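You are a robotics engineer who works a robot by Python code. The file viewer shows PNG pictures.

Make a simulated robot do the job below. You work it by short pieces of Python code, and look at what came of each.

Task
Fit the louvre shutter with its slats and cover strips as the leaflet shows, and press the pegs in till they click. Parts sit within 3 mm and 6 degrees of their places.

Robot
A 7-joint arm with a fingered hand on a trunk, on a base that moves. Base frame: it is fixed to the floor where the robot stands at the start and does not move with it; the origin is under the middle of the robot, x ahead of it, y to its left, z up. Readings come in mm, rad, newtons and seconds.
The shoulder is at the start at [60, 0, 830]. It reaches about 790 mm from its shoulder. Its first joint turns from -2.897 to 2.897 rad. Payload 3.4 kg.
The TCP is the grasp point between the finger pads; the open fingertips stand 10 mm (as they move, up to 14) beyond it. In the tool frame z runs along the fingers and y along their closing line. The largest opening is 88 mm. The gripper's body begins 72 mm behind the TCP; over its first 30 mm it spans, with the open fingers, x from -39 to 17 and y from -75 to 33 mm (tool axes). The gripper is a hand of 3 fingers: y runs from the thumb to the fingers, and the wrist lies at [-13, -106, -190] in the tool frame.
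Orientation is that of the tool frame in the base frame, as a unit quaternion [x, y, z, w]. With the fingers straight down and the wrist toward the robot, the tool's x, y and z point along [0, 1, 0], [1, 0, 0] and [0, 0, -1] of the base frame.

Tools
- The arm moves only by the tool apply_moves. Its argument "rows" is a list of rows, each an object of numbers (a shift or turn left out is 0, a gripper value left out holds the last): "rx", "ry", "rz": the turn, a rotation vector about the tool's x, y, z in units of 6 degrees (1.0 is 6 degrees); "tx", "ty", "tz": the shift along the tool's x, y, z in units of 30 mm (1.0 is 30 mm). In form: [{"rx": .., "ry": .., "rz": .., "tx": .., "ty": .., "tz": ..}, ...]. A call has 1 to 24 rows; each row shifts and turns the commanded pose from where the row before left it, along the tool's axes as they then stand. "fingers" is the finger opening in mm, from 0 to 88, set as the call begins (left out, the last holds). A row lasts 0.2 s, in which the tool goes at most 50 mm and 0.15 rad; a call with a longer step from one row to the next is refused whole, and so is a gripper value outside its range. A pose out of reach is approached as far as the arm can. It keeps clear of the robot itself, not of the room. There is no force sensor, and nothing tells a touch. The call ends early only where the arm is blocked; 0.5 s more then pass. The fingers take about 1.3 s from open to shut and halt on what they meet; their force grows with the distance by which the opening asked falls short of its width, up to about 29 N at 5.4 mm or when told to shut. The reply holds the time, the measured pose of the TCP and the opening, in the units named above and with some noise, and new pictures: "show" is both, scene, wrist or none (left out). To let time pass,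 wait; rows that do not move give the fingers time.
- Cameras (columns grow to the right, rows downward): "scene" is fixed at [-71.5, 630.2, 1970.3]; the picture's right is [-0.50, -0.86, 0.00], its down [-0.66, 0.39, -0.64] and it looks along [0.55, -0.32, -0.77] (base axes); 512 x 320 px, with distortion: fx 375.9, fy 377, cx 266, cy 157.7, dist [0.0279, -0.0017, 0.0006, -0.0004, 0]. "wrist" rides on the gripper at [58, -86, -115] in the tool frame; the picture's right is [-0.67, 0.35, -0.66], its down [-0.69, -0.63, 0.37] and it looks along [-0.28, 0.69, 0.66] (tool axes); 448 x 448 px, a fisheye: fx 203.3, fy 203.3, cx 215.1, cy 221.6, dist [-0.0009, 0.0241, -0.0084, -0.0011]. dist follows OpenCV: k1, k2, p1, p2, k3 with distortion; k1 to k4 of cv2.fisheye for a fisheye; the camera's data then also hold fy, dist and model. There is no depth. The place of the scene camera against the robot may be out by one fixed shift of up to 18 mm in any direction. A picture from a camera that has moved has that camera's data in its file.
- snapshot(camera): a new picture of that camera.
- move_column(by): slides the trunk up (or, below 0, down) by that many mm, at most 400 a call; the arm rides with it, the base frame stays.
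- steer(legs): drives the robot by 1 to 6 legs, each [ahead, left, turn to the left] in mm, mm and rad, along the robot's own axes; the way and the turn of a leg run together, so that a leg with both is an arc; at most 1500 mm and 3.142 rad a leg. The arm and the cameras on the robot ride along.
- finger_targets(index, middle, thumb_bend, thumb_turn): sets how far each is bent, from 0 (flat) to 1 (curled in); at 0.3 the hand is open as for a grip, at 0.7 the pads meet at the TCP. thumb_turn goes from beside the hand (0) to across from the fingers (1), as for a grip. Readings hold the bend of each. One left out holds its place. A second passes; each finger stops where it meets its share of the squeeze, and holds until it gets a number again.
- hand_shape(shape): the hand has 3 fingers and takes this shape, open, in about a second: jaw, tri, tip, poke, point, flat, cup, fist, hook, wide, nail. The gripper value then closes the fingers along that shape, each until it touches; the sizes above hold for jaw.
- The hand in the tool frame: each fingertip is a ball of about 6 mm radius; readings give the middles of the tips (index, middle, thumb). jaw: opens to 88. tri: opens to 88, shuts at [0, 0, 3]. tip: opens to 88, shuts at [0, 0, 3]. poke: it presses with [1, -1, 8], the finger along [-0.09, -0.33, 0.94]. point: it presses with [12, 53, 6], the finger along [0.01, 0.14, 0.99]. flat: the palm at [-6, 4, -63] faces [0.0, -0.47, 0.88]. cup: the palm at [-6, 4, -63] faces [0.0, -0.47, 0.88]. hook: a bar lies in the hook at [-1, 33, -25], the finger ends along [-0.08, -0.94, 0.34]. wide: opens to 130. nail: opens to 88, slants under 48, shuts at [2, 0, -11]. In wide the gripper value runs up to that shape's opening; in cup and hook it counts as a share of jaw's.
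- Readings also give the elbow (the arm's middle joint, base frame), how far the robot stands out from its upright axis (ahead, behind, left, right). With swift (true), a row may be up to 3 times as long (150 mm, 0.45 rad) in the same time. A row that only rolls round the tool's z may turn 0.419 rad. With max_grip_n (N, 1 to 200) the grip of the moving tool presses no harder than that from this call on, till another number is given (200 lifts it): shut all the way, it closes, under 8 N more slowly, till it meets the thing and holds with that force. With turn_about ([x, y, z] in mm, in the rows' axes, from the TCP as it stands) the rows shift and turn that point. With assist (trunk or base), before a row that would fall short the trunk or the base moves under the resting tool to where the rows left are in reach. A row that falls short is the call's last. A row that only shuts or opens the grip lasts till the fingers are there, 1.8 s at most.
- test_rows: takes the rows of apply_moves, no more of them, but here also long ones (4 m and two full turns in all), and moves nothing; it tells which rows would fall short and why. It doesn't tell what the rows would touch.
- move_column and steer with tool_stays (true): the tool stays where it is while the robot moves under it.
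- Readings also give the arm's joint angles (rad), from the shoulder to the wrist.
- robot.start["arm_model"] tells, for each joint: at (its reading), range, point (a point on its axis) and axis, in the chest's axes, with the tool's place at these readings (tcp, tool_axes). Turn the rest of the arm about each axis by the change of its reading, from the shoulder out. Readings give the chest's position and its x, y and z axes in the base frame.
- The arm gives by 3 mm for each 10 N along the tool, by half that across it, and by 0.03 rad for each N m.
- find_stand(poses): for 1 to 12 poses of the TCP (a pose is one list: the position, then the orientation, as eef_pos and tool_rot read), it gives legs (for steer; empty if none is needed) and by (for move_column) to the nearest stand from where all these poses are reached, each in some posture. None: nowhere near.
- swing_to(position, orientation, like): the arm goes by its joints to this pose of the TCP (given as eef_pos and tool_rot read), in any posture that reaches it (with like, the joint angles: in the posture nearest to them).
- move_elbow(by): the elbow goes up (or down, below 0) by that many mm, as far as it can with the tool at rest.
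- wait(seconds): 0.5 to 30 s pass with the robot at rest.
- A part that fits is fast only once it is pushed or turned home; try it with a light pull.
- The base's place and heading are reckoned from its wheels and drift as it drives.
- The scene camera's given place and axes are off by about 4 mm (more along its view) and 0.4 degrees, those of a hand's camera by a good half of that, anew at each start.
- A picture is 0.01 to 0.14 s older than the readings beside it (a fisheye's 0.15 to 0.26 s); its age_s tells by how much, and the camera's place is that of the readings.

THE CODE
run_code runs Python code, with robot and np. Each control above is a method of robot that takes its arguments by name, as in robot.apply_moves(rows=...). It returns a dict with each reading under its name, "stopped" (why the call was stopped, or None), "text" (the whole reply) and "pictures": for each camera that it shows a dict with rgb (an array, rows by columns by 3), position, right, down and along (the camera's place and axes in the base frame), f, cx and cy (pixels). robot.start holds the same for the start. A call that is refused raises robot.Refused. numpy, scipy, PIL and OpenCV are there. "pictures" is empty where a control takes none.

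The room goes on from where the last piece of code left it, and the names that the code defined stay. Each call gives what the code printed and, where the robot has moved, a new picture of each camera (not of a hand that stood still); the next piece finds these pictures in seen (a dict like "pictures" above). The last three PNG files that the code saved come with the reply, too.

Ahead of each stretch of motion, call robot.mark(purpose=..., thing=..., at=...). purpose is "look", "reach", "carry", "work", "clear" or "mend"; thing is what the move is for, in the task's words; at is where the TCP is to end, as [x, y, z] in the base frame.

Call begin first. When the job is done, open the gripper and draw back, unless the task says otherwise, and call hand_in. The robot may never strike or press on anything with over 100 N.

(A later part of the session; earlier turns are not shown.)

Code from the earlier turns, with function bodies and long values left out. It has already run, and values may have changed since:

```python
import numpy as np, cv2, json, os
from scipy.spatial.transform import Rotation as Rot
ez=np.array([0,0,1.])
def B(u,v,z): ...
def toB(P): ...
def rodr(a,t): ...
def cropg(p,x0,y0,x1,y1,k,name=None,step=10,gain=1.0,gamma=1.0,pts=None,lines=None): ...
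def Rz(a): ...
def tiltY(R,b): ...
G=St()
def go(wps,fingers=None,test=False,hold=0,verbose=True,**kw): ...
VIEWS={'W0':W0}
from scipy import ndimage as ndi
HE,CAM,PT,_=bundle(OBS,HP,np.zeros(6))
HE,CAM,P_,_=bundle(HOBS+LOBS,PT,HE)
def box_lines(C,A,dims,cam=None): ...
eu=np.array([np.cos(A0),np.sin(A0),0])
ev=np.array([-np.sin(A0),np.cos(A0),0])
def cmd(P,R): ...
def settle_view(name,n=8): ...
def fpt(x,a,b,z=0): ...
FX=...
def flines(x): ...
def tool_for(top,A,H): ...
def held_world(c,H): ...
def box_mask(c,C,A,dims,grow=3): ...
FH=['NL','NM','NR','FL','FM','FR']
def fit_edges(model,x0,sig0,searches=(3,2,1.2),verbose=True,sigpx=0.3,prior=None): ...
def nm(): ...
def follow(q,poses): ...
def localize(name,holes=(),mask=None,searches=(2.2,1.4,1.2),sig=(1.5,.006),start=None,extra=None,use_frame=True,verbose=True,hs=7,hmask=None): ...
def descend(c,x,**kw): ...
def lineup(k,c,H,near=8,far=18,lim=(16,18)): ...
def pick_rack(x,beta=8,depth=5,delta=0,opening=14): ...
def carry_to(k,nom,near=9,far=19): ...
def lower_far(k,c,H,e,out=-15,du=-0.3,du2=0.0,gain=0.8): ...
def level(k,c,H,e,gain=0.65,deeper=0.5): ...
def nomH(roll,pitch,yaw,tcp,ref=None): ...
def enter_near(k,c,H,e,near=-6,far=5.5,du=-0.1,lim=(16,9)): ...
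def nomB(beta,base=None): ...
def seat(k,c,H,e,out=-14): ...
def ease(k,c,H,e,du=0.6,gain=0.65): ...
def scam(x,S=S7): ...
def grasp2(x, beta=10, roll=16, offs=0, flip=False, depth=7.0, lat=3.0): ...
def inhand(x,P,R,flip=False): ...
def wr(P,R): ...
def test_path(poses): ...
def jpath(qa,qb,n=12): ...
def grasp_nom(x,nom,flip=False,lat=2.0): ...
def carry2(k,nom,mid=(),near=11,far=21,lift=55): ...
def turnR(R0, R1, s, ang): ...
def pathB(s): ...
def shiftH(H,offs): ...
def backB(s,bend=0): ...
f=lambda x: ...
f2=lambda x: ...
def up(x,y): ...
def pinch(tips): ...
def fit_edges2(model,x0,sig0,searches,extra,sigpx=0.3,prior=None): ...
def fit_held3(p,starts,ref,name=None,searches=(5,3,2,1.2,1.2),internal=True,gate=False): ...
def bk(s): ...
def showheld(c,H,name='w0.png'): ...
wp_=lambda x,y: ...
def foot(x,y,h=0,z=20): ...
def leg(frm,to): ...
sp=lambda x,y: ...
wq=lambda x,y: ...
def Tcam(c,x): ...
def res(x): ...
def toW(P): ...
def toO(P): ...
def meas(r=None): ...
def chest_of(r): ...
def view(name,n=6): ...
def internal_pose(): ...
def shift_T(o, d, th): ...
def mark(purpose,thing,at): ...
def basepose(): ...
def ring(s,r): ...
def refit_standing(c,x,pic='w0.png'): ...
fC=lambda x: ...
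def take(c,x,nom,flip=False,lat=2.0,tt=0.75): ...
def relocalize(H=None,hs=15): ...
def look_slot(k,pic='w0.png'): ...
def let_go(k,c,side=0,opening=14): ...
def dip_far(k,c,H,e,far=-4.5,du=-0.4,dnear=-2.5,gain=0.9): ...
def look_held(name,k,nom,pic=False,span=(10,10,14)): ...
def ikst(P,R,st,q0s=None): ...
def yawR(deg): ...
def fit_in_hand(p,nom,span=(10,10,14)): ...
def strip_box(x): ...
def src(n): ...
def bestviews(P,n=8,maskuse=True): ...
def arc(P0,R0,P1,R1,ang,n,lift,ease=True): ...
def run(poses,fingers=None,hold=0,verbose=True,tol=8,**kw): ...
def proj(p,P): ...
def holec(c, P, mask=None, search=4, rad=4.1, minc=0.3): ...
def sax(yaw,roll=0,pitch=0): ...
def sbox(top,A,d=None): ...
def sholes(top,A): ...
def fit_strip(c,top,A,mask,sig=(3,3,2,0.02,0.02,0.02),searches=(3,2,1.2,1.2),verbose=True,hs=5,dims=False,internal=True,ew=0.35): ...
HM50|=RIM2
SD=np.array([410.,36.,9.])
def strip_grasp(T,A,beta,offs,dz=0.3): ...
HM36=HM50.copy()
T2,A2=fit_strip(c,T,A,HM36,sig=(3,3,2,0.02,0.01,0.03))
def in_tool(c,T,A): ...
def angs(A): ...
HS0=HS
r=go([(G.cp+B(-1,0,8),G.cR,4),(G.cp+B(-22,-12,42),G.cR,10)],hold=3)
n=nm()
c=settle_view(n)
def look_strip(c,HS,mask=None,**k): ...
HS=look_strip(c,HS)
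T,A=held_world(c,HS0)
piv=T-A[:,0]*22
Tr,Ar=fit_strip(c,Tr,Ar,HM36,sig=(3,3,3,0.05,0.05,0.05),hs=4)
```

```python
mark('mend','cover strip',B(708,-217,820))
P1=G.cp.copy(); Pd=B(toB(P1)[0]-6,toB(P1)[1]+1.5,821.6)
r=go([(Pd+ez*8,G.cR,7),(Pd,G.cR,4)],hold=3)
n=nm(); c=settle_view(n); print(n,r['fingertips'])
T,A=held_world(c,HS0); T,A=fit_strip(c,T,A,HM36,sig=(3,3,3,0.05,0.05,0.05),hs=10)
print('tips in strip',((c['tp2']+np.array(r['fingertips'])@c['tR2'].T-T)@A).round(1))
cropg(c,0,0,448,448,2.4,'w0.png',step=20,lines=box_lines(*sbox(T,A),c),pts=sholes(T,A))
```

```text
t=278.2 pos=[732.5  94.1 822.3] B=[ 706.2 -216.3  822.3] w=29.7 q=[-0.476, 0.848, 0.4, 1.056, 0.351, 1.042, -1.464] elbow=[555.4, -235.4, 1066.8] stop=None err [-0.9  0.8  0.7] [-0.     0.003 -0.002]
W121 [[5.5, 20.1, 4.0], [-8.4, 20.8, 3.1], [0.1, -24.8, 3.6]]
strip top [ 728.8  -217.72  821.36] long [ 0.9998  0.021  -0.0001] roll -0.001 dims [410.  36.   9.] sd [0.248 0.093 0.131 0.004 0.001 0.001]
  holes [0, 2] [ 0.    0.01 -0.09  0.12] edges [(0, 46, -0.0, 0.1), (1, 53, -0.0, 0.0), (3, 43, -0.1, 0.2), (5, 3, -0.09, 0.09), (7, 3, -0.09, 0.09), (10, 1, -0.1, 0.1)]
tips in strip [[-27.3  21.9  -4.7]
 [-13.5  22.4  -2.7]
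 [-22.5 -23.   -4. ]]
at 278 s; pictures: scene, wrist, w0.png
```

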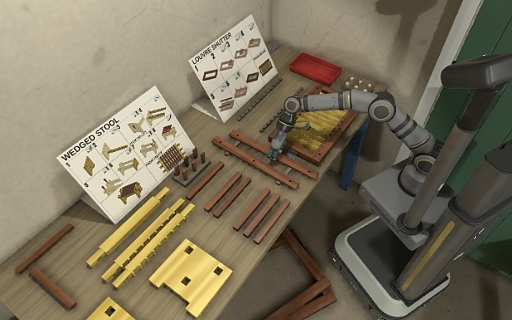

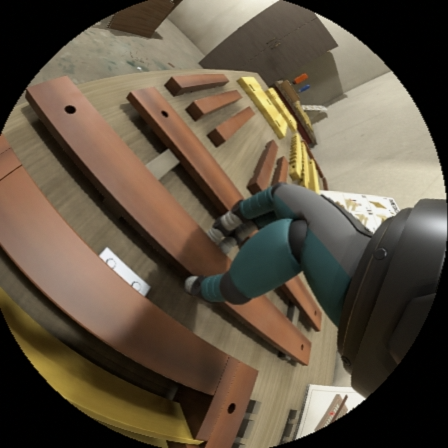

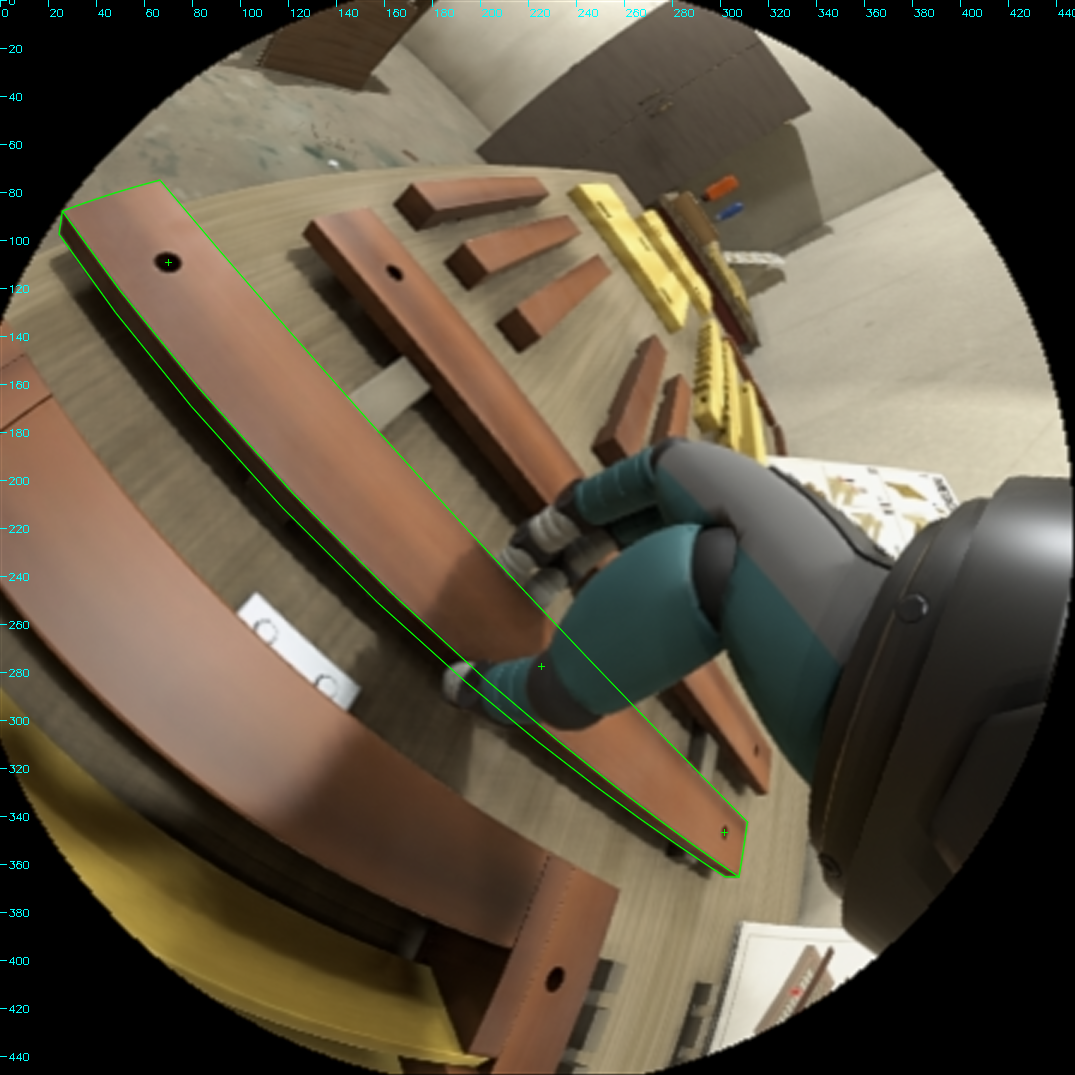

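```python
yaw=angs(A)[0]; dyaw=Rot.from_matrix(c['tR2']@G.cR.T).as_rotvec()[2]
Rn=rodr(ez,0.012-dyaw)@tiltY(yawR(90),-3)
Pn=G.cp+A[:,0]*22.7+ez*0.6
r=run([(G.cp,G.cR)],fingers=45,hold=1)
r=go([(Pn,Rn,6)],hold=3)
n=nm(); c=settle_view(n); print(n,r['fingertips'])
T,A=fit_strip(c,T,A,HM36,sig=(3,3,3,0.02,0.02,0.03),hs=8)
TIPN=lambda w:np.array([[5.2,w/2+6.3,3.4],[-9,w/2+6.6,3.2],[0.3,-w/2-6.6,2.8]])
print('tips in strip',((c['tp2']+TIPN(45)@c['tR2'].T-T)@A).round(1))
cropg(c,0,0,448,448,2.4,'w0.png',step=20,lines=box_lines(*sbox(T,A),c),pts=sholes(T,A))
```

```text
t=279.5 pos=[732.5  94.  822.4] B=[ 706.1 -216.4  822.4] w=44.9 q=[-0.476, 0.848, 0.4, 1.056, 0.351, 1.042, -1.464] elbow=[555.4, -235.4, 1066.8] stop=None err [-1.   0.7  0.8] [-0.     0.003 -0.002]
t=281.0 pos=[753.7 103.3 820.3] B=[ 729.3 -216.6  820.3] w=45.4 q=[-0.531, 1.014, 0.375, 0.756, 0.319, 1.196, -1.417] elbow=[568.3, -214.9, 1028.9] stop=None err [-0.5 -0.  -1.9] [ 0.003  0.001 -0.   ]
W122 [[4.9, 28.7, 3.8], [-8.9, 27.9, 3.0], [0.5, -28.8, 3.0]]
strip top [ 728.2  -218.29  821.02] long [0.9998 0.02   0.0011] roll 0.005 dims [410.  36.   9.] sd [0.064 0.045 0.058 0.003 0.    0.   ]
  holes [0, 1, 2] [-0.01  0.01 -0.05  0.06 -0.08  0.07] edges [(0, 45, 0.1, 0.1), (1, 52, -0.0, 0.05), (3, 44, -0.1, 0.2), (7, 4, -0.0, 0.0), (10, 1, 0.2, 0.2)]
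tips in strip [[ -3.8  30.8  -4.3]
 [ 10.3  31.   -3.4]
 [  0.7 -27.2  -3.4]]
at 281 s; pictures: scene, wrist, w0.png
```

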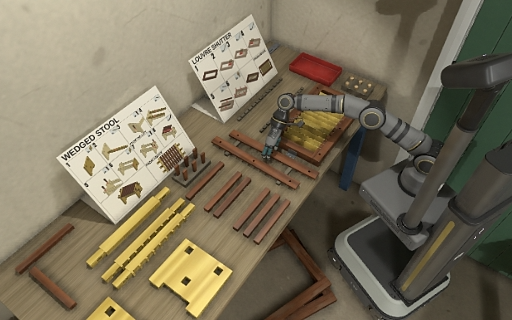

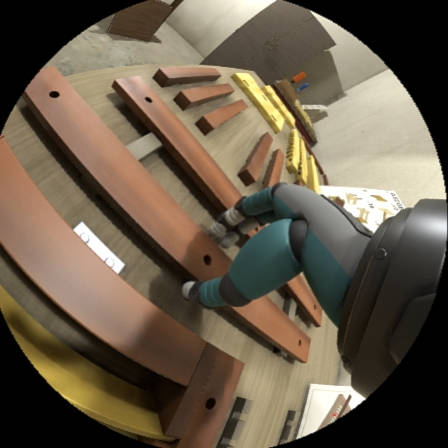

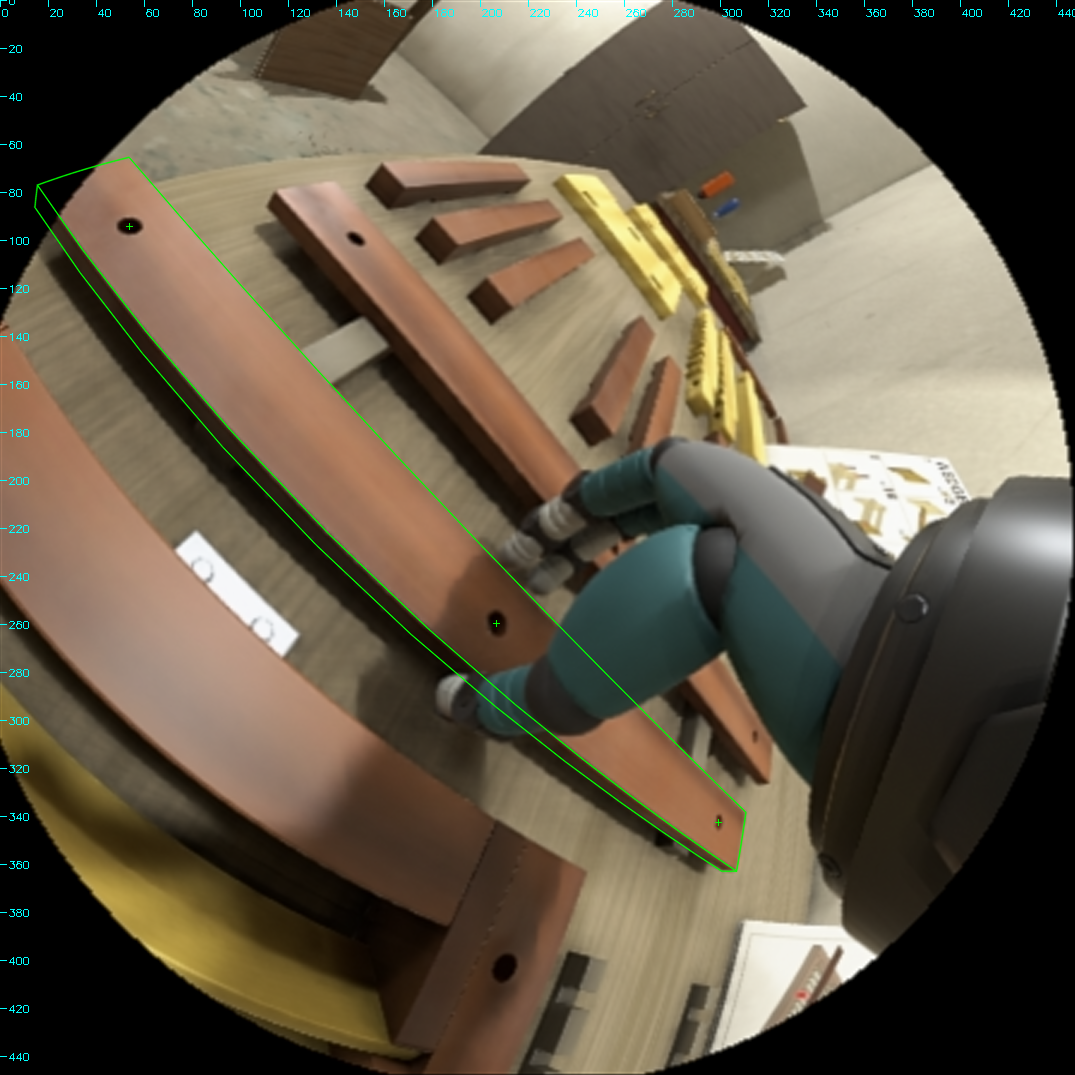

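```python
mark('carry','cover strip',PT['NM']+B(0,0,9))
r=run([(G.cp,G.cR)],fingers=29,hold=2)
print(r['fingertips'])
n=nm(); c=settle_view(n)
T,A=fit_strip(c,T,A,HM36,sig=(3,3,3,0.02,0.02,0.03),hs=8); HS0=HS=in_tool(c,T,A)
r=go([(G.cp+B(-1,0,8),G.cR,4),(G.cp+B(-16,-8,40),G.cR,10)],hold=3)
n=nm(); c=settle_view(n); print(n,r['fingertips'])
def look_strip(c,HS,mask=None,pic='w0.png',**k):
    mask=HM36 if mask is None else mask
    T,A=held_world(c,HS); best=None
    # coarse search over swing (pitch) and yaw in the fingers by the holes' darkness
    g=ndi.gaussian_filter(c['rgb'][...,0].astype(float),0.7); t=np.linspace(0,2*np.pi,8,endpoint=False)
    for pt in np.arange(-0.3,0.301,0.006):
        for yw in np.arange(-0.09,0.091,0.006):
            A2=A@Rz(yw)@rodr(np.array([0,1.,0]),pt); Hh=sholes(T,A2)[[0,2]]; D=9*(np.cos(t)[:,None]*A2[:,0]+np.sin(t)[:,None]*A2[:,1])
            uv=proj(c,np.vstack([Hh,(Hh[:,None]+D).reshape(-1,3)])); I=ndi.map_coordinates(g,[uv[:,1],uv[:,0]],order=1,mode='nearest')
            sc=np.clip(1-I[:2]/np.maximum(I[2:].reshape(2,8).min(1),20),0,1).sum()-0.3*abs(pt)-0.5*abs(yw)
            if best is None or sc>best[0]: best=(sc,A2,pt,yw)
    T,A=fit_strip(c,T,best[1],mask,**{**dict(sig=(3,3,3,0.05,0.03,0.03),hs=5),**k}); H2=in_tool(c,T,A)
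    print('coarse',np.round([best[0],best[2],best[3]],3),'in-hand change',(HS[1].T@(H2[0]-HS[0])).round(2),Rot.from_matrix(HS[1].T@H2[1]).as_rotvec().round(4))
    if pic: cropg(c,0,0,448,448,2.4,pic,step=20,lines=box_lines(*sbox(T,A),c),pts=sholes(T,A))
    return H2
HS=look_strip(c,HS)
```

```text
t=282.8 pos=[753.7 103.3 820.1] B=[ 729.3 -216.6  820.1] w=31.8 q=[-0.531, 1.014, 0.375, 0.757, 0.319, 1.194, -1.417] elbow=[568.3, -214.9, 1028.9] stop=None err [-0.5 -0.  -2.1] [ 0.003  0.001 -0.   ]
[[4.9, 20.9, 2.6], [-9.2, 22.1, 3.4], [0.3, -23.3, 2.2]]
strip top [ 727.92 -216.83  821.22] long [0.9998 0.0217 0.0004] roll 0.002 dims [410.  36.   9.] sd [0.064 0.045 0.058 0.003 0.    0.   ]
  holes [0, 1, 2] [ 0.01 -0.02 -0.02  0.04 -0.05  0.05] edges [(0, 45, -0.0, 0.1), (1, 50, -0.01, 0.01), (3, 45, -0.1, 0.2), (7, 4, 0.01, 0.05), (10, 1, 0.01, 0.01)]
t=286.1 pos=[743.3  91.4 862.7] B=[ 714.9 -223.2  862.7] w=29.8 q=[-0.497, 0.883, 0.391, 0.855, 0.33, 1.22, -1.393] elbow=[558.8, -229.3, 1057.9] stop=None err [1.1 1.4 0.5] [ 0.003  0.001 -0.   ]
W124 [[5.0, 21.4, 4.0], [-8.6, 21.3, 2.4], [-0.1, -23.4, 3.7]]
strip top [ 712.65 -224.12  863.17] long [0.9993 0.0258 0.0263] roll 0.008 dims [410.  36.   9.] sd [0.07  0.046 0.06  0.003 0.    0.   ]
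  holes [0, 1, 2] [ 0.08 -0.03 -0.14  0.13 -0.03  0.  ] edges [(0, 49, 0.2, 0.2), (1, 51, -0.1, 0.1), (3, 45, -0.2, 0.2), (7, 4, 0.1, 0.15), (10, 1, -0.2, 0.2)]
coarse [ 1.276 -0.024  0.006] in-hand change [-0.13 -0.29 -0.21] [ 0.0069 -0.026   0.0053]
at 286 s; pictures: scene, wrist, w0.png
```

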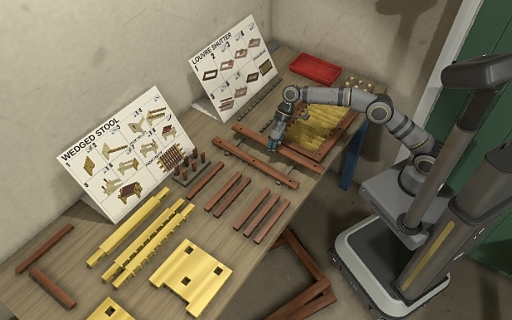

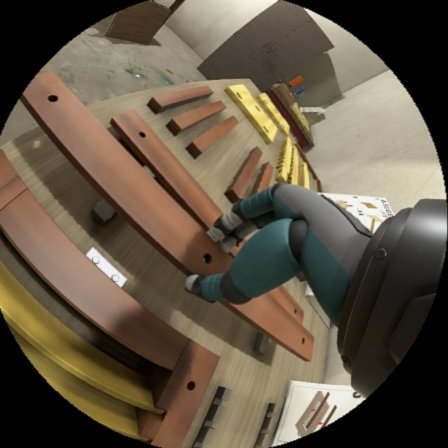

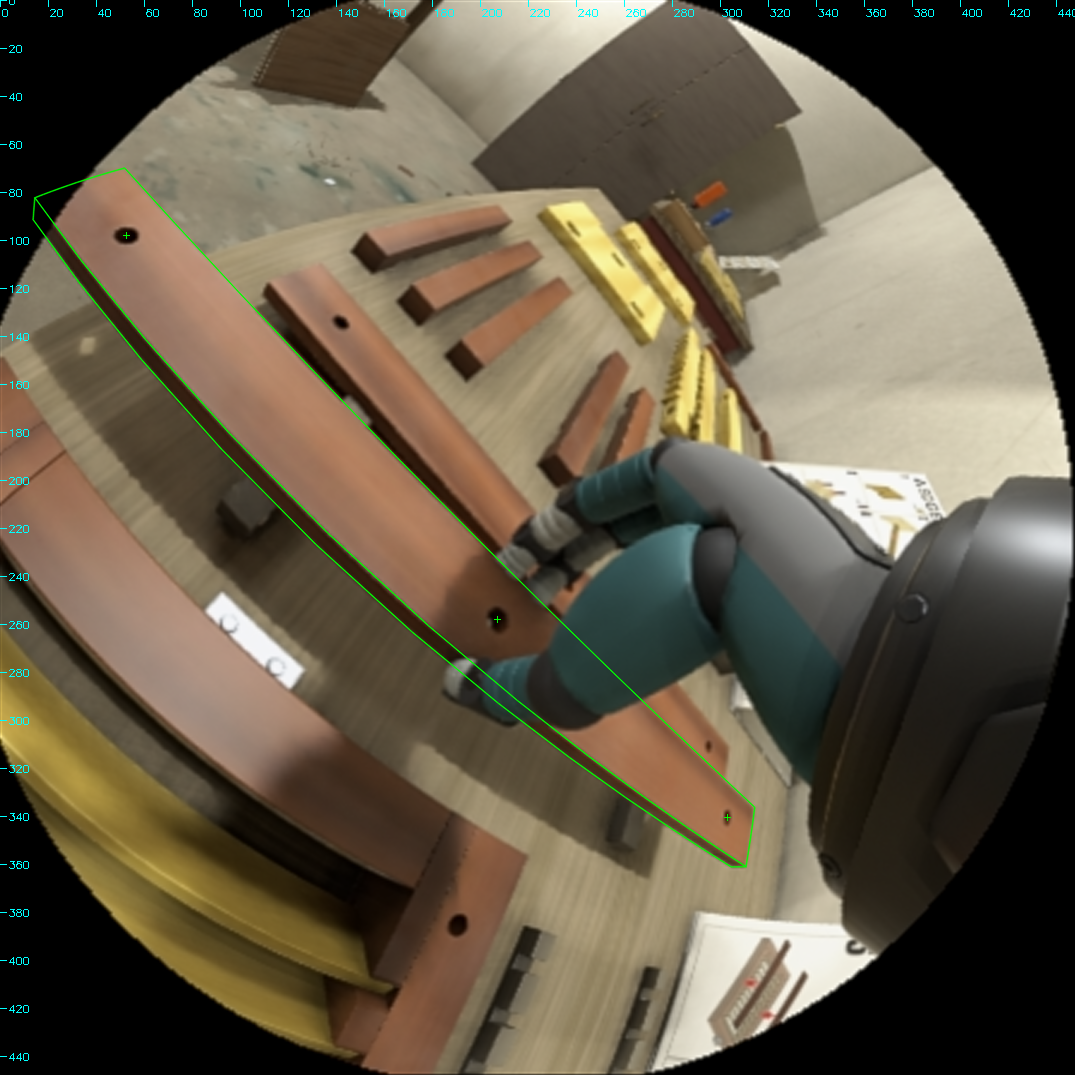

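```python
def arc(P0,R0,P1,R1,ang,n,lift,mix=0.5,mixr=0.0):
    out=[]
    for k in range(1,n+1):
        s=k/n; e=s*s*(3-2*s); er=mixr*e+(1-mixr)*s; e=mix*e+(1-mix)*s
        out.append((P0+(P1-P0)*e+ez*lift*max(np.sin(np.pi*s),0)**0.8,turnR(R0,R1,er,ang)))
    return out
def stile_pose(k):
    Hh=np.array([PT[k+j] for j in 'LMR']); d=Hh[2]-Hh[0]; yaw=np.arctan2(d@ev,d@eu); C=Hh.mean(0); C[2]=FX[2]+SD[2]
    return C,sax(yaw)
print([(k,toB(PT[k]).round(2)) for k in FH])
TN,AN=stile_pose('N'); print(toB(TN),angs(AN))
Pn,Rn=tool_for(TN+ez*20,AN,HS)
G.off=B(0,0,-0.5); G.offR=np.eye(3)
poses=arc(G.cp,G.cR,*cmd(Pn,Rn),-np.pi/2,19,14,mix=0.8,mixr=0.8)
q=np.array(G.last['joint angles'])
for (q_,e_),(P,R) in zip(follow(q,poses),poses): print(toB(P).round(0),q_.round(2),round(e_,2),round(np.linalg.norm(wr(P,R)-B(203,-462,917))))
r=test_path(poses)
```

```text
[('NL', array([ 564.97, -308.89,  835.58])), ('NM', array([ 564.77, -478.72,  835.59])), ('NR', array([ 564.53, -648.88,  835.56])), ('FL', array([ 769.17, -308.58,  835.56])), ('FM', array([ 769.07, -478.57,  835.56])), ('FR', array([ 769.24, -648.89,  835.57]))]
[ 564.75623762 -478.82768382  844.25062556] [-1.5720807  0.         0.       ]
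[ 711. -229.  866.] [-0.47  0.83  0.39  0.93  0.34  1.19 -1.39] 0.0 543
[ 707. -236.  868.] [-0.45  0.77  0.39  1.03  0.36  1.14 -1.37] 0.0 534
[ 701. -246.  870.] [-0.41  0.7   0.39  1.14  0.38  1.08 -1.35] 0.0 521
[ 694. -259.  872.] [-0.38  0.62  0.38  1.26  0.41  1.01 -1.32] 0.01 505
[ 686. -273.  873.] [-0.34  0.53  0.38  1.38  0.44  0.94 -1.29] 0.01 487
[ 676. -289.  875.] [-0.31  0.44  0.36  1.5   0.47  0.87 -1.26] 0.0 467
[ 666. -306.  876.] [-0.28  0.36  0.35  1.62  0.5   0.81 -1.22] 0.0 447
[ 656. -324.  877.] [-0.26  0.27  0.33  1.73  0.53  0.75 -1.17] 0.0 427
[ 645. -343.  877.] [-0.24  0.19  0.31  1.83  0.55  0.69 -1.11] 0.01 407
[ 634. -362.  877.] [-0.22  0.11  0.28  1.92  0.55  0.64 -1.04] 0.01 388
[ 623. -380.  877.] [-0.21  0.04  0.26  2.    0.54  0.6  -0.95] 0.01 370
[ 613. -399.  876.] [-0.2  -0.03  0.24  2.07  0.51  0.56 -0.86] 0.01 354
[ 603. -416.  876.] [-0.18 -0.08  0.23  2.14  0.48  0.52 -0.76] 0.01 340
[ 594. -432.  875.] [-0.15 -0.13  0.23  2.19  0.43  0.5  -0.65] 0.0 328
[ 585. -446.  873.] [-0.12 -0.17  0.23  2.23  0.38  0.48 -0.56] 0.0 317
[ 578. -459.  872.] [-0.09 -0.21  0.24  2.27  0.34  0.46 -0.47] 0.0 309
[ 572. -469.  870.] [-0.06 -0.23  0.26  2.29  0.31  0.45 -0.4 ] 0.0 302
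[ 568. -476.  867.] [-0.03 -0.25  0.27  2.31  0.29  0.44 -0.36] 0.0 297
[ 566. -480.  864.] [-0.02 -0.25  0.27  2.33  0.27  0.43 -0.33] 0.0 293
19 every row is in reach
fingertips at the last pose, as now bent (base frame): [[724.0, -201.0, 860.0], [730.0, -214.0, 861.0], [686.0, -223.0, 861.0]]
at 286 s; pictures: scene, wrist
```

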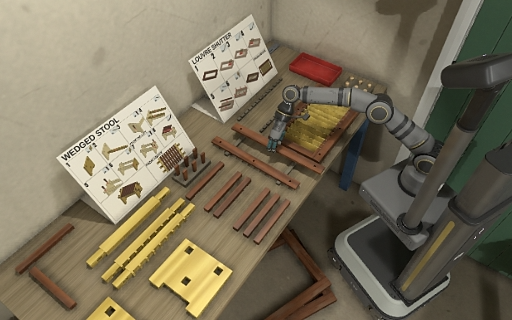

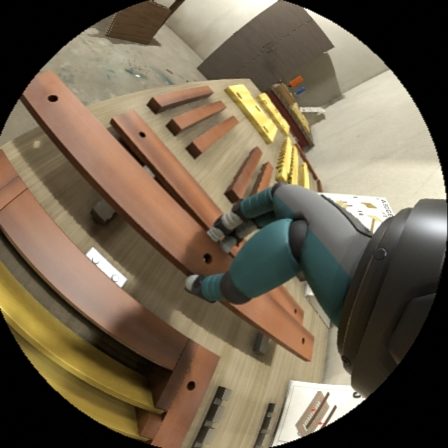

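```python
r=run(poses,hold=4)
n=nm(); c=settle_view(n); print(n,r['fingertips'])
HS=look_strip(c,HS,pic=None)
def loc_with_strip(n,HS,placed=(),holes=None,**k):
    p=VIEWS[n]; c=CAM[n]; m=HM36|box_mask(c,*sbox(*held_world(c,HS)),grow=4) if HS is not None else HM50.copy()
    for T,A in placed: m=m|box_mask(c,*sbox(T,A),grow=4)
    p['mask']=m
    return localize(n,FH if holes is None else holes,**k)
c=loc_with_strip(n,HS,sig=(2,.008))
def strip_err(c,HS,TA):
    T,A=held_world(c,HS); E=toB(sholes(T,A)-sholes(*TA)); print('holes off',E.round(2).tolist(),'roll %.3f'%A[2,1]); return E
E=strip_err(c,HS,(TN,AN))
T,A=held_world(c,HS)
cropg(c,0,0,448,448,2.4,'w0.png',step=20,lines=[(l,(0,0,255)) for l in box_lines(*sbox(T,A),c)]+flines(FX),pts=np.array([PT[k] for k in FH]))
```

```text
t=292.1 pos=[ 715.1 -205.8  865. ] B=[ 566.6 -482.3  865. ] w=29.2 q=[-0.014, -0.248, 0.286, 2.321, 0.246, 0.429, -0.297] elbow=[335.1, -336.6, 1178.5] stop=None err [ 1.1 -2.   1.1] [-0.007  0.001 -0.005]
W125 [[5.0, 21.4, 4.0], [-8.9, 21.7, 4.6], [-0.1, -23.4, 3.7]]
strip top [ 565.42 -480.6   864.77] long [-0.0211 -0.9996  0.0174] roll -0.012 dims [410.  36.   9.] sd [0.064 0.045 0.06  0.003 0.    0.   ]
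  holes [0, 1, 2] [ 0.06 -0.03 -0.05  0.04  0.02 -0.07] edges [(0, 50, 0.1, 0.1), (1, 52, -0.0, 0.0), (3, 43, -0.1, 0.3), (7, 4, 0.1, 0.1), (10, 1, -0.0, 0.0)]
coarse [ 1.12  -0.012 -0.018] in-hand change [ 0.26 -0.17 -0.48] [-0.0114 -0.0105 -0.0163]
loc W125 n 103 med 0.10 ['FL', 'FM'] [ 0.15  0.01 -0.04 -0.08] d [-2.03  0.43  0.55] [3.  0.9 3.1] sd [0.16 0.27 0.26]
holes off [[1.48, -1.39, 18.62], [-1.37, -1.35, 21.08], [-4.22, -1.3, 23.54]] roll -0.013
at 292 s; pictures: scene, wrist, w0.png
```

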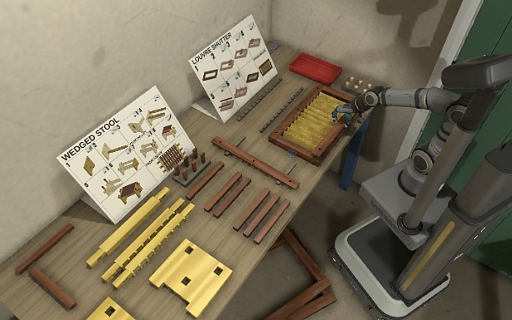

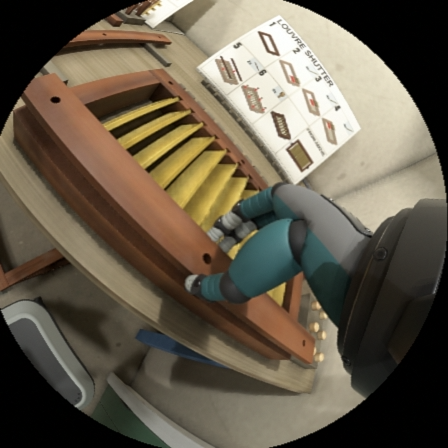

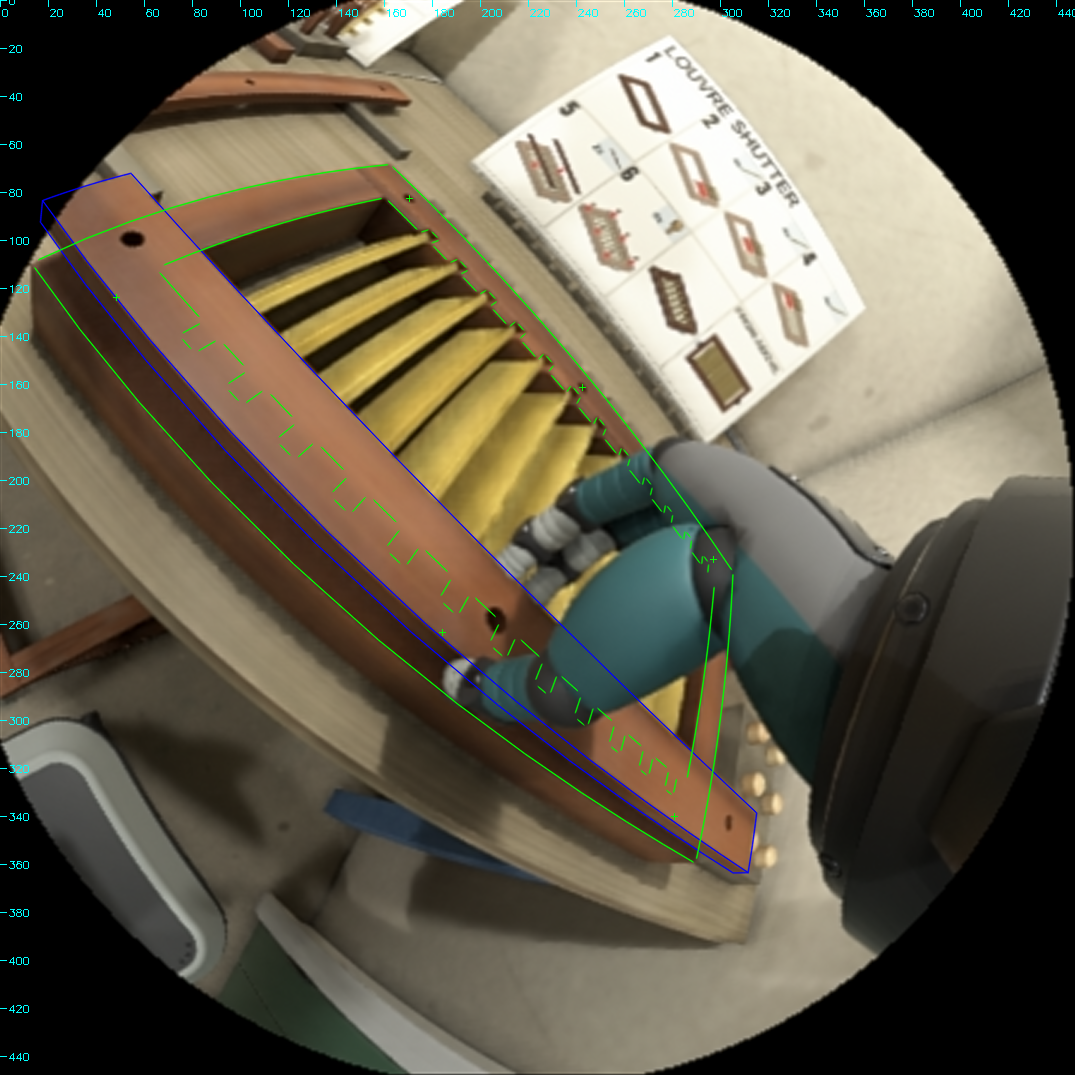

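```python
def move_strip(c,HS,TA,dz,roll=0,gain=1.0,speed=5,hold=3,via=True):
    At=TA[1]@rodr(np.array([1.,0,0]),roll); P,R=tool_for(TA[0]+ez*dz,At,HS)
    d=P-c['tp2']; d[:2]*=gain; w=Rot.from_matrix(R@c['tR2'].T).as_rotvec()*gain
    Pc=G.cp+d; Rc=Rot.from_rotvec(w).as_matrix()@G.cR; print('move',toB(d).round(2),toB(w).round(4))
    wps=[(Pc+ez*min(3,abs(d[2])*0.5),Rc,speed,0.03),(Pc,Rc,2.5,0.03)] if via and d[2]<-1.5 else [(Pc,Rc,speed,0.03)]
    return go(wps,hold=hold)
def look_fit(HS,TA,placed=(),pic='w0.png'):
    n=nm(); c=settle_view(n); HS=look_strip(c,HS,pic=None); c=loc_with_strip(n,HS,placed,sig=(2,.008)); E=strip_err(c,HS,TA); T,A=held_world(c,HS)
    if pic: cropg(c,0,40,360,400,3,pic,step=20,gamma=0.75,lines=[(l,(0,0,255)) for l in box_lines(*sbox(T,A),c)]+flines(FX),pts=np.array([PT[k] for k in FH]))
    return c,HS,E
r=move_strip(c,HS,(TN,AN),4.0,roll=0.02,gain=0.85)
c,HS,E=look_fit(HS,(TN,AN))
cropg(c,0,40,360,400,3,'w1.png',step=20,gamma=0.6)
```

```text
move [  1.19   1.16 -17.06] [ 0.012  -0.0281  0.0145]
t=294.2 pos=[ 713.5 -203.3  846.2] B=[ 566.3 -479.4  846.2] w=30.2 q=[-0.073, -0.218, 0.223, 2.372, 0.346, 0.333, -0.412] elbow=[343.2, -339.6, 1177.8] stop=None err [-0.5 -0.3 -0.7] [-0.001 -0.003  0.   ]
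strip top [ 566.15 -477.88  846.69] long [-0.0029 -0.9999 -0.0097] roll 0.027 dims [410.  36.   9.] sd [0.063 0.046 0.059 0.003 0.    0.   ]
  holes [0, 1, 2] [ 0.06 -0.02  0.01 -0.03  0.03 -0.06] edges [(0, 49, 0.2, 0.2), (1, 52, -0.0, 0.0), (3, 46, -0.05, 0.2), (7, 4, -0.1, 0.1), (10, 1, 0.1, 0.1)]
coarse [1.205 0.012 0.   ] in-hand change [ 0.02 -0.12  0.13] [0.0088 0.0092 0.0001]
loc W126 n 66 med 0.11 ['FL'] [ 0.03 -0.03] d [-0.15 -1.05  1.94] [4.5 6.1 2.1] sd [0.49 0.58 0.28]
holes off [[1.18, -0.12, 6.8], [1.24, -0.1, 4.39], [1.3, -0.09, 1.99]] roll 0.020
at 294 s; pictures: scene, wrist, w0.png, w1.png
```

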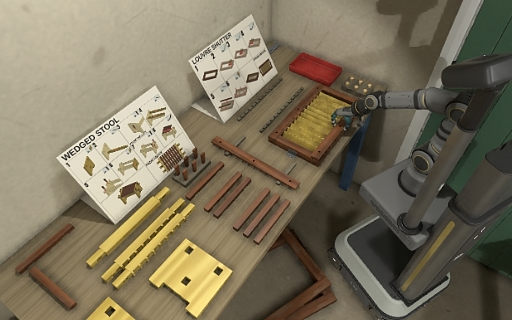

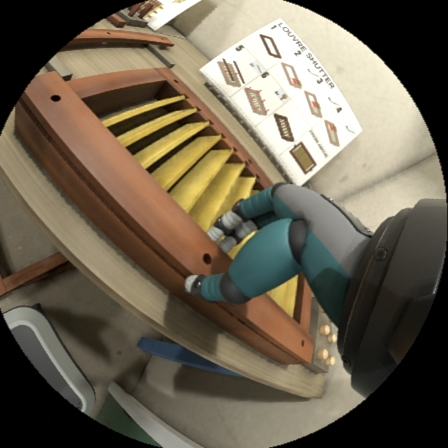

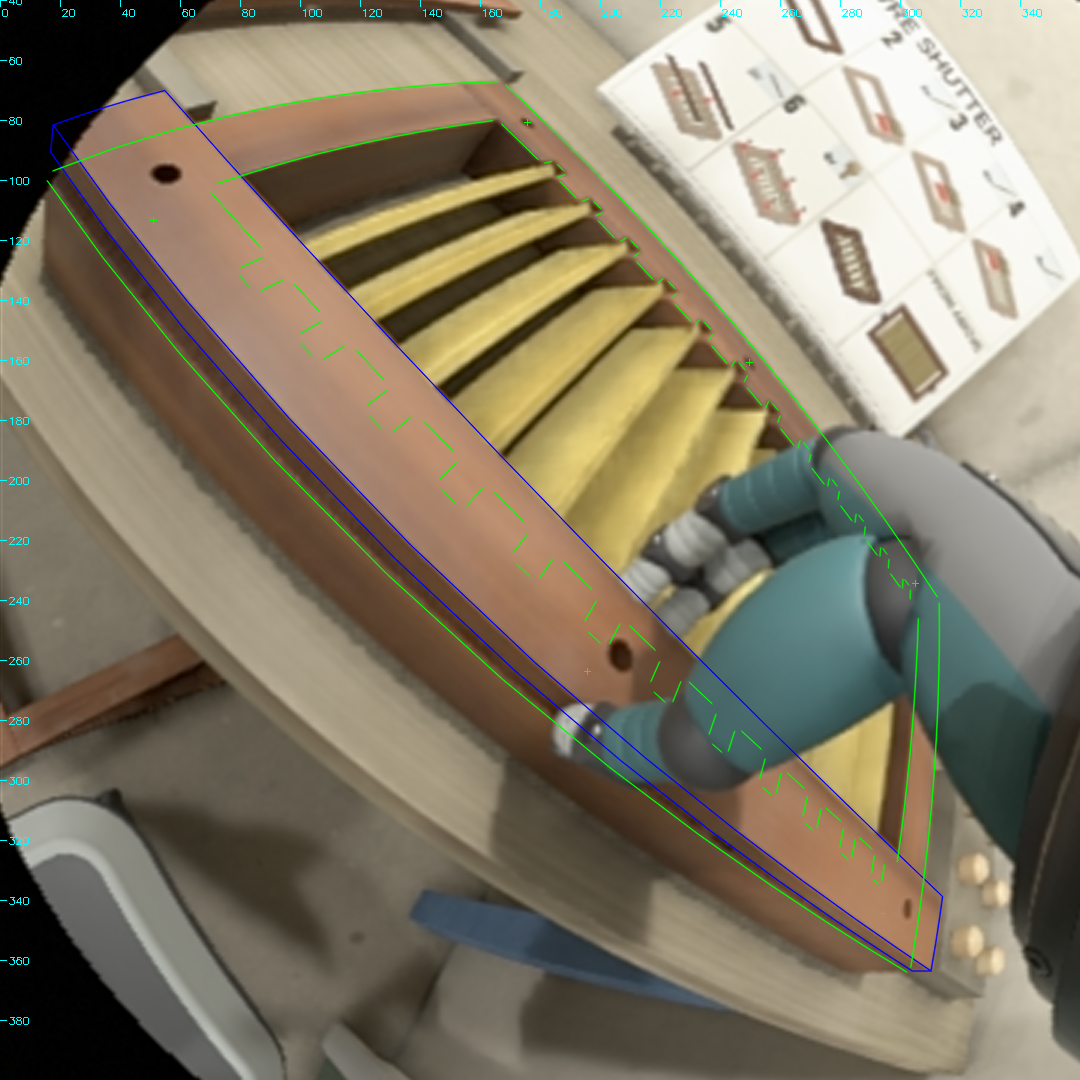

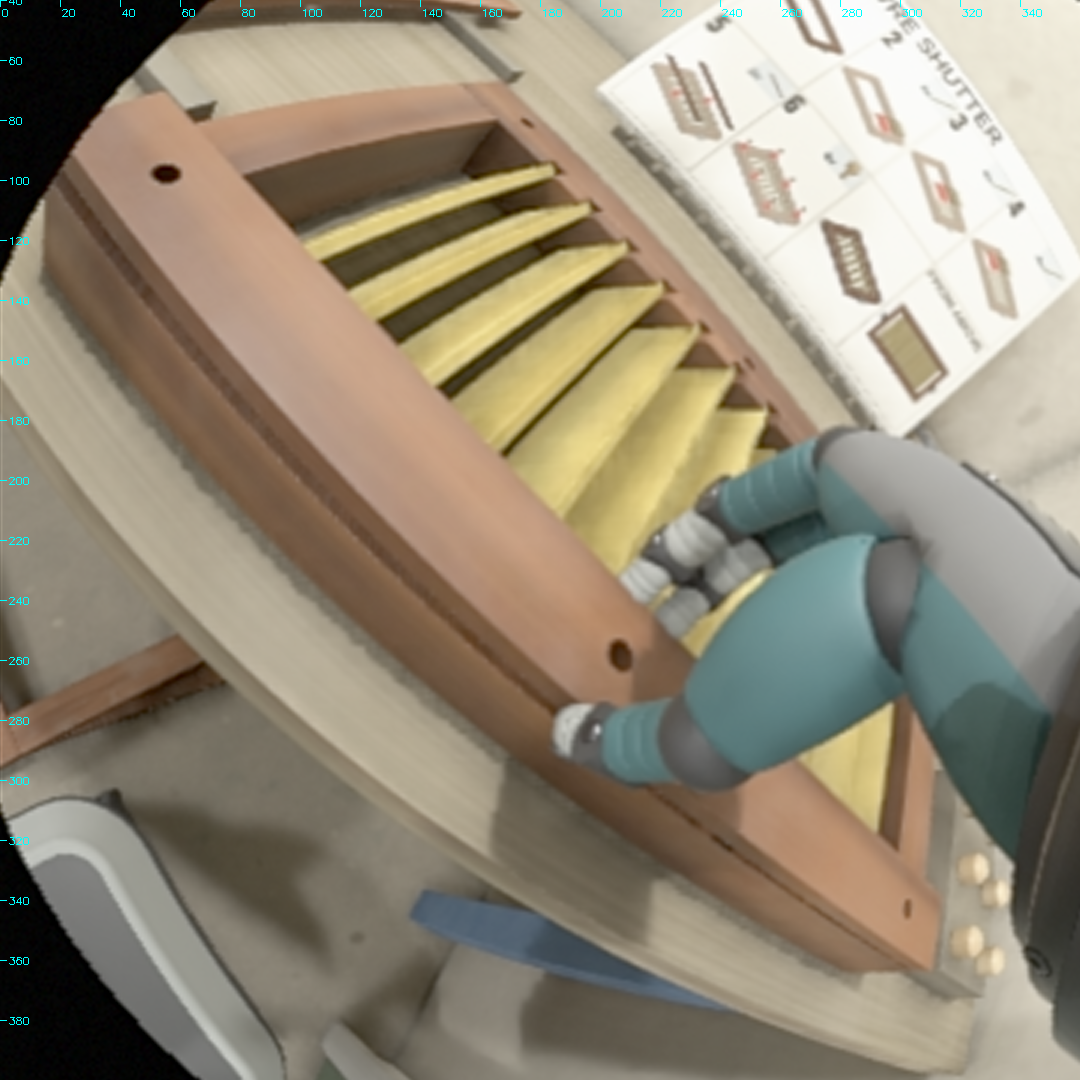

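```python
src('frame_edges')
c5=CAM['W125']; m5=VIEWS['W125']['mask']
def foot_edges(x):
    a=-FX[6]; b=FX[8]
    return [(fpt(FX,a,b-8,x[0]-FX[2]),fpt(FX,a,-b+5,x[0]-FX[2])),(B(x[1]+x[2]*200,-280,x[0]),B(x[1]-x[2]*300,-780,x[0]))]
xf,sd=fit_edges(lambda x:[(c5,*e,50,None,m5) for e in foot_edges(x)],[801.5,508,0],[3,5,0.02],searches=(5,3,1.5,1.2))
for i,(k,s,uv,nr) in enumerate(G.F): print(k,len(s))
print(G.r.round(1))
cropg(c5,0,40,360,400,3,'w0.png',step=20,gamma=0.6,lines=[list(e) for e in foot_edges(xf)]+[[fpt(FX,-FX[6],205,0),fpt(FX,-FX[6],205,-34)],[fpt(FX,-FX[6],-205,0),fpt(FX,-FX[6],-205,-34)]])
```

```text
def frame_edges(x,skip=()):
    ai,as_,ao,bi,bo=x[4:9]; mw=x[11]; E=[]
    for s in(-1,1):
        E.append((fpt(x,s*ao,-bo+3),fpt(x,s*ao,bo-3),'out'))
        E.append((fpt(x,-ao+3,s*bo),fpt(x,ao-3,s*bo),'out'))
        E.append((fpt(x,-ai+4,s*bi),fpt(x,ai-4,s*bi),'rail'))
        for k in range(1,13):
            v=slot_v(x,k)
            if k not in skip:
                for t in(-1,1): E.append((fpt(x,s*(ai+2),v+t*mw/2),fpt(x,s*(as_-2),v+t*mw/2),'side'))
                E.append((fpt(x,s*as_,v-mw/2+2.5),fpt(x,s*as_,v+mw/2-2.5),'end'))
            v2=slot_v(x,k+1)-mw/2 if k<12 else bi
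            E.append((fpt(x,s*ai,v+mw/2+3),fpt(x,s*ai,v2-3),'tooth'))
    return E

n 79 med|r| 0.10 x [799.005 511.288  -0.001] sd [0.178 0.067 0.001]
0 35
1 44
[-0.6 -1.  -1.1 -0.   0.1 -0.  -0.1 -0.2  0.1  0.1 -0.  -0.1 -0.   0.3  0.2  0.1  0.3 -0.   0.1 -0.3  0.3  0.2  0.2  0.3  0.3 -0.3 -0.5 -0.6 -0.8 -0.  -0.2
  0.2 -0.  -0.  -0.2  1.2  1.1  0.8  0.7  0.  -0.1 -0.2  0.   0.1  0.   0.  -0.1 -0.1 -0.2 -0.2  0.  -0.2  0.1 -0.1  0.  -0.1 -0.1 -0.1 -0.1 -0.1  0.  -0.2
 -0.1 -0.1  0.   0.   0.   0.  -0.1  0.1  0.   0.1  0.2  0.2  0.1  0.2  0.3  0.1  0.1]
at 294 s; pictures: w0.png
```

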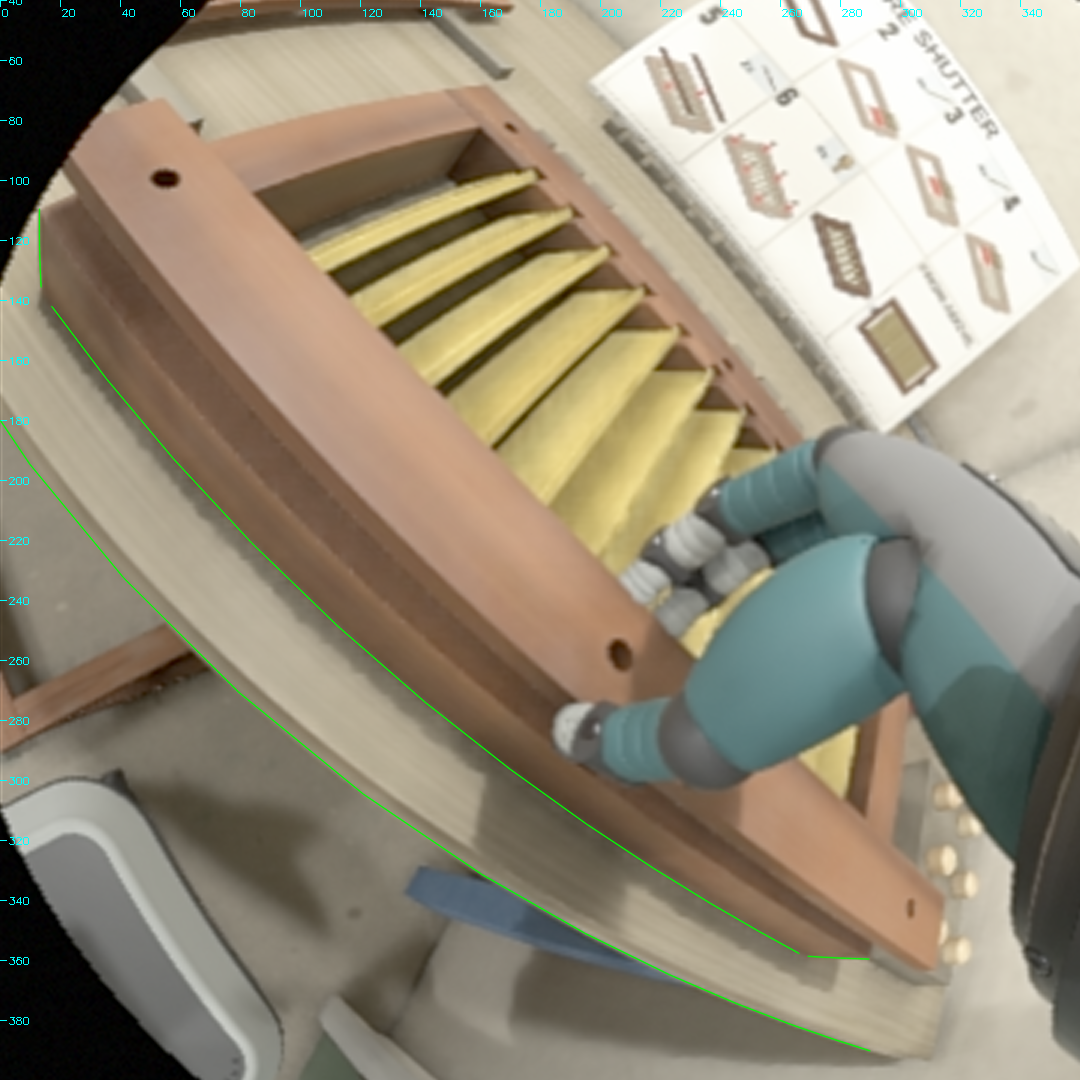

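```python
RED=[1.0,-1.0,0.0]
def foot_edges(x):
    a=-FX[6]; b=FX[8]; dz=x[0]-FX[2]
    return [(fpt(FX,a,b-8,dz),fpt(FX,a,-b+5,dz),50,(RED,ez)),(B(x[1]+x[2]*200,-280,x[0]),B(x[1]-x[2]*300,-780,x[0]),50,([0.4,0.4,0.4],eu)),
            (fpt(FX,a,b,dz+4),fpt(FX,a,b,-4),8,(RED,-ev)),(fpt(FX,a,-b,dz+4),fpt(FX,a,-b,-4),8,(RED,ev))]
xf,sd=fit_edges(lambda x:[(c5,*e,m5) for e in foot_edges(x)],[799.5,515,0],[3,5,0.02],searches=(4,2,1.5,1.2))
o=0
for (k,s,uv,nr) in G.F: print(k,len(s),G.r[o:o+len(s)].round(1)); o+=len(s)
EXTRA=foot_edges(xf)
c5=localize('W125',FH,sig=(2,.008),extra=EXTRA)
c=loc_with_strip('W126',HS,sig=(2,.008),extra=EXTRA); E=strip_err(c,HS,(TN,AN)); T,A=held_world(c,HS)
cropg(c,0,40,360,400,3,'w0.png',step=20,gamma=0.6,lines=[list(e[:2]) for e in EXTRA]+flines(FX)[:3])
```

```text
n 73 med|r| 0.24 x [799.741 514.792   0.012] sd [0.162 0.097 0.001]
0 37 [ 0.  -0.5 -0.3  0.1 -0.3  0.  -0.1 -0.2 -0.2 -0.1 -0.2 -0.3  0.   0.   0.  -0.2  0.  -0.1  0.   0.  -0.1  0.4 -0.1  0.3  0.   0.5  0.1  0.2  0.3  0.4  0.1
  0.3  0.2  0.3  0.3  0.2  0.3]
1 31 [-0.8 -0.6 -0.4 -0.4 -0.2 -0.1  0.1  0.1  0.2  0.4  0.5  0.6  0.8  0.9  1.1  1.2 -1.1 -1.  -0.9 -0.7 -0.7 -0.5 -0.4 -0.2 -0.  -0.   0.1  0.2  0.4  0.3  0.4]
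3 5 [-0.  -0.2 -0.2 -0.3 -0.3]
loc W125 n 174 med 0.14 ['FL', 'FM'] [ 0.14  0.   -0.04 -0.07] d [-2.02  0.57  0.46] [2.8 0.5 2.5] sd [0.12 0.2  0.2 ]
loc W126 n 125 med 0.11 ['FL'] [ 0.05 -0.01] d [-1.34 -1.31  1.85] [5.4 4.1 1.5] sd [0.16 0.28 0.23]
holes off [[0.08, -0.38, 6.86], [0.05, -0.36, 4.3], [0.02, -0.34, 1.75]] roll 0.022
at 294 s; pictures: w0.png
```

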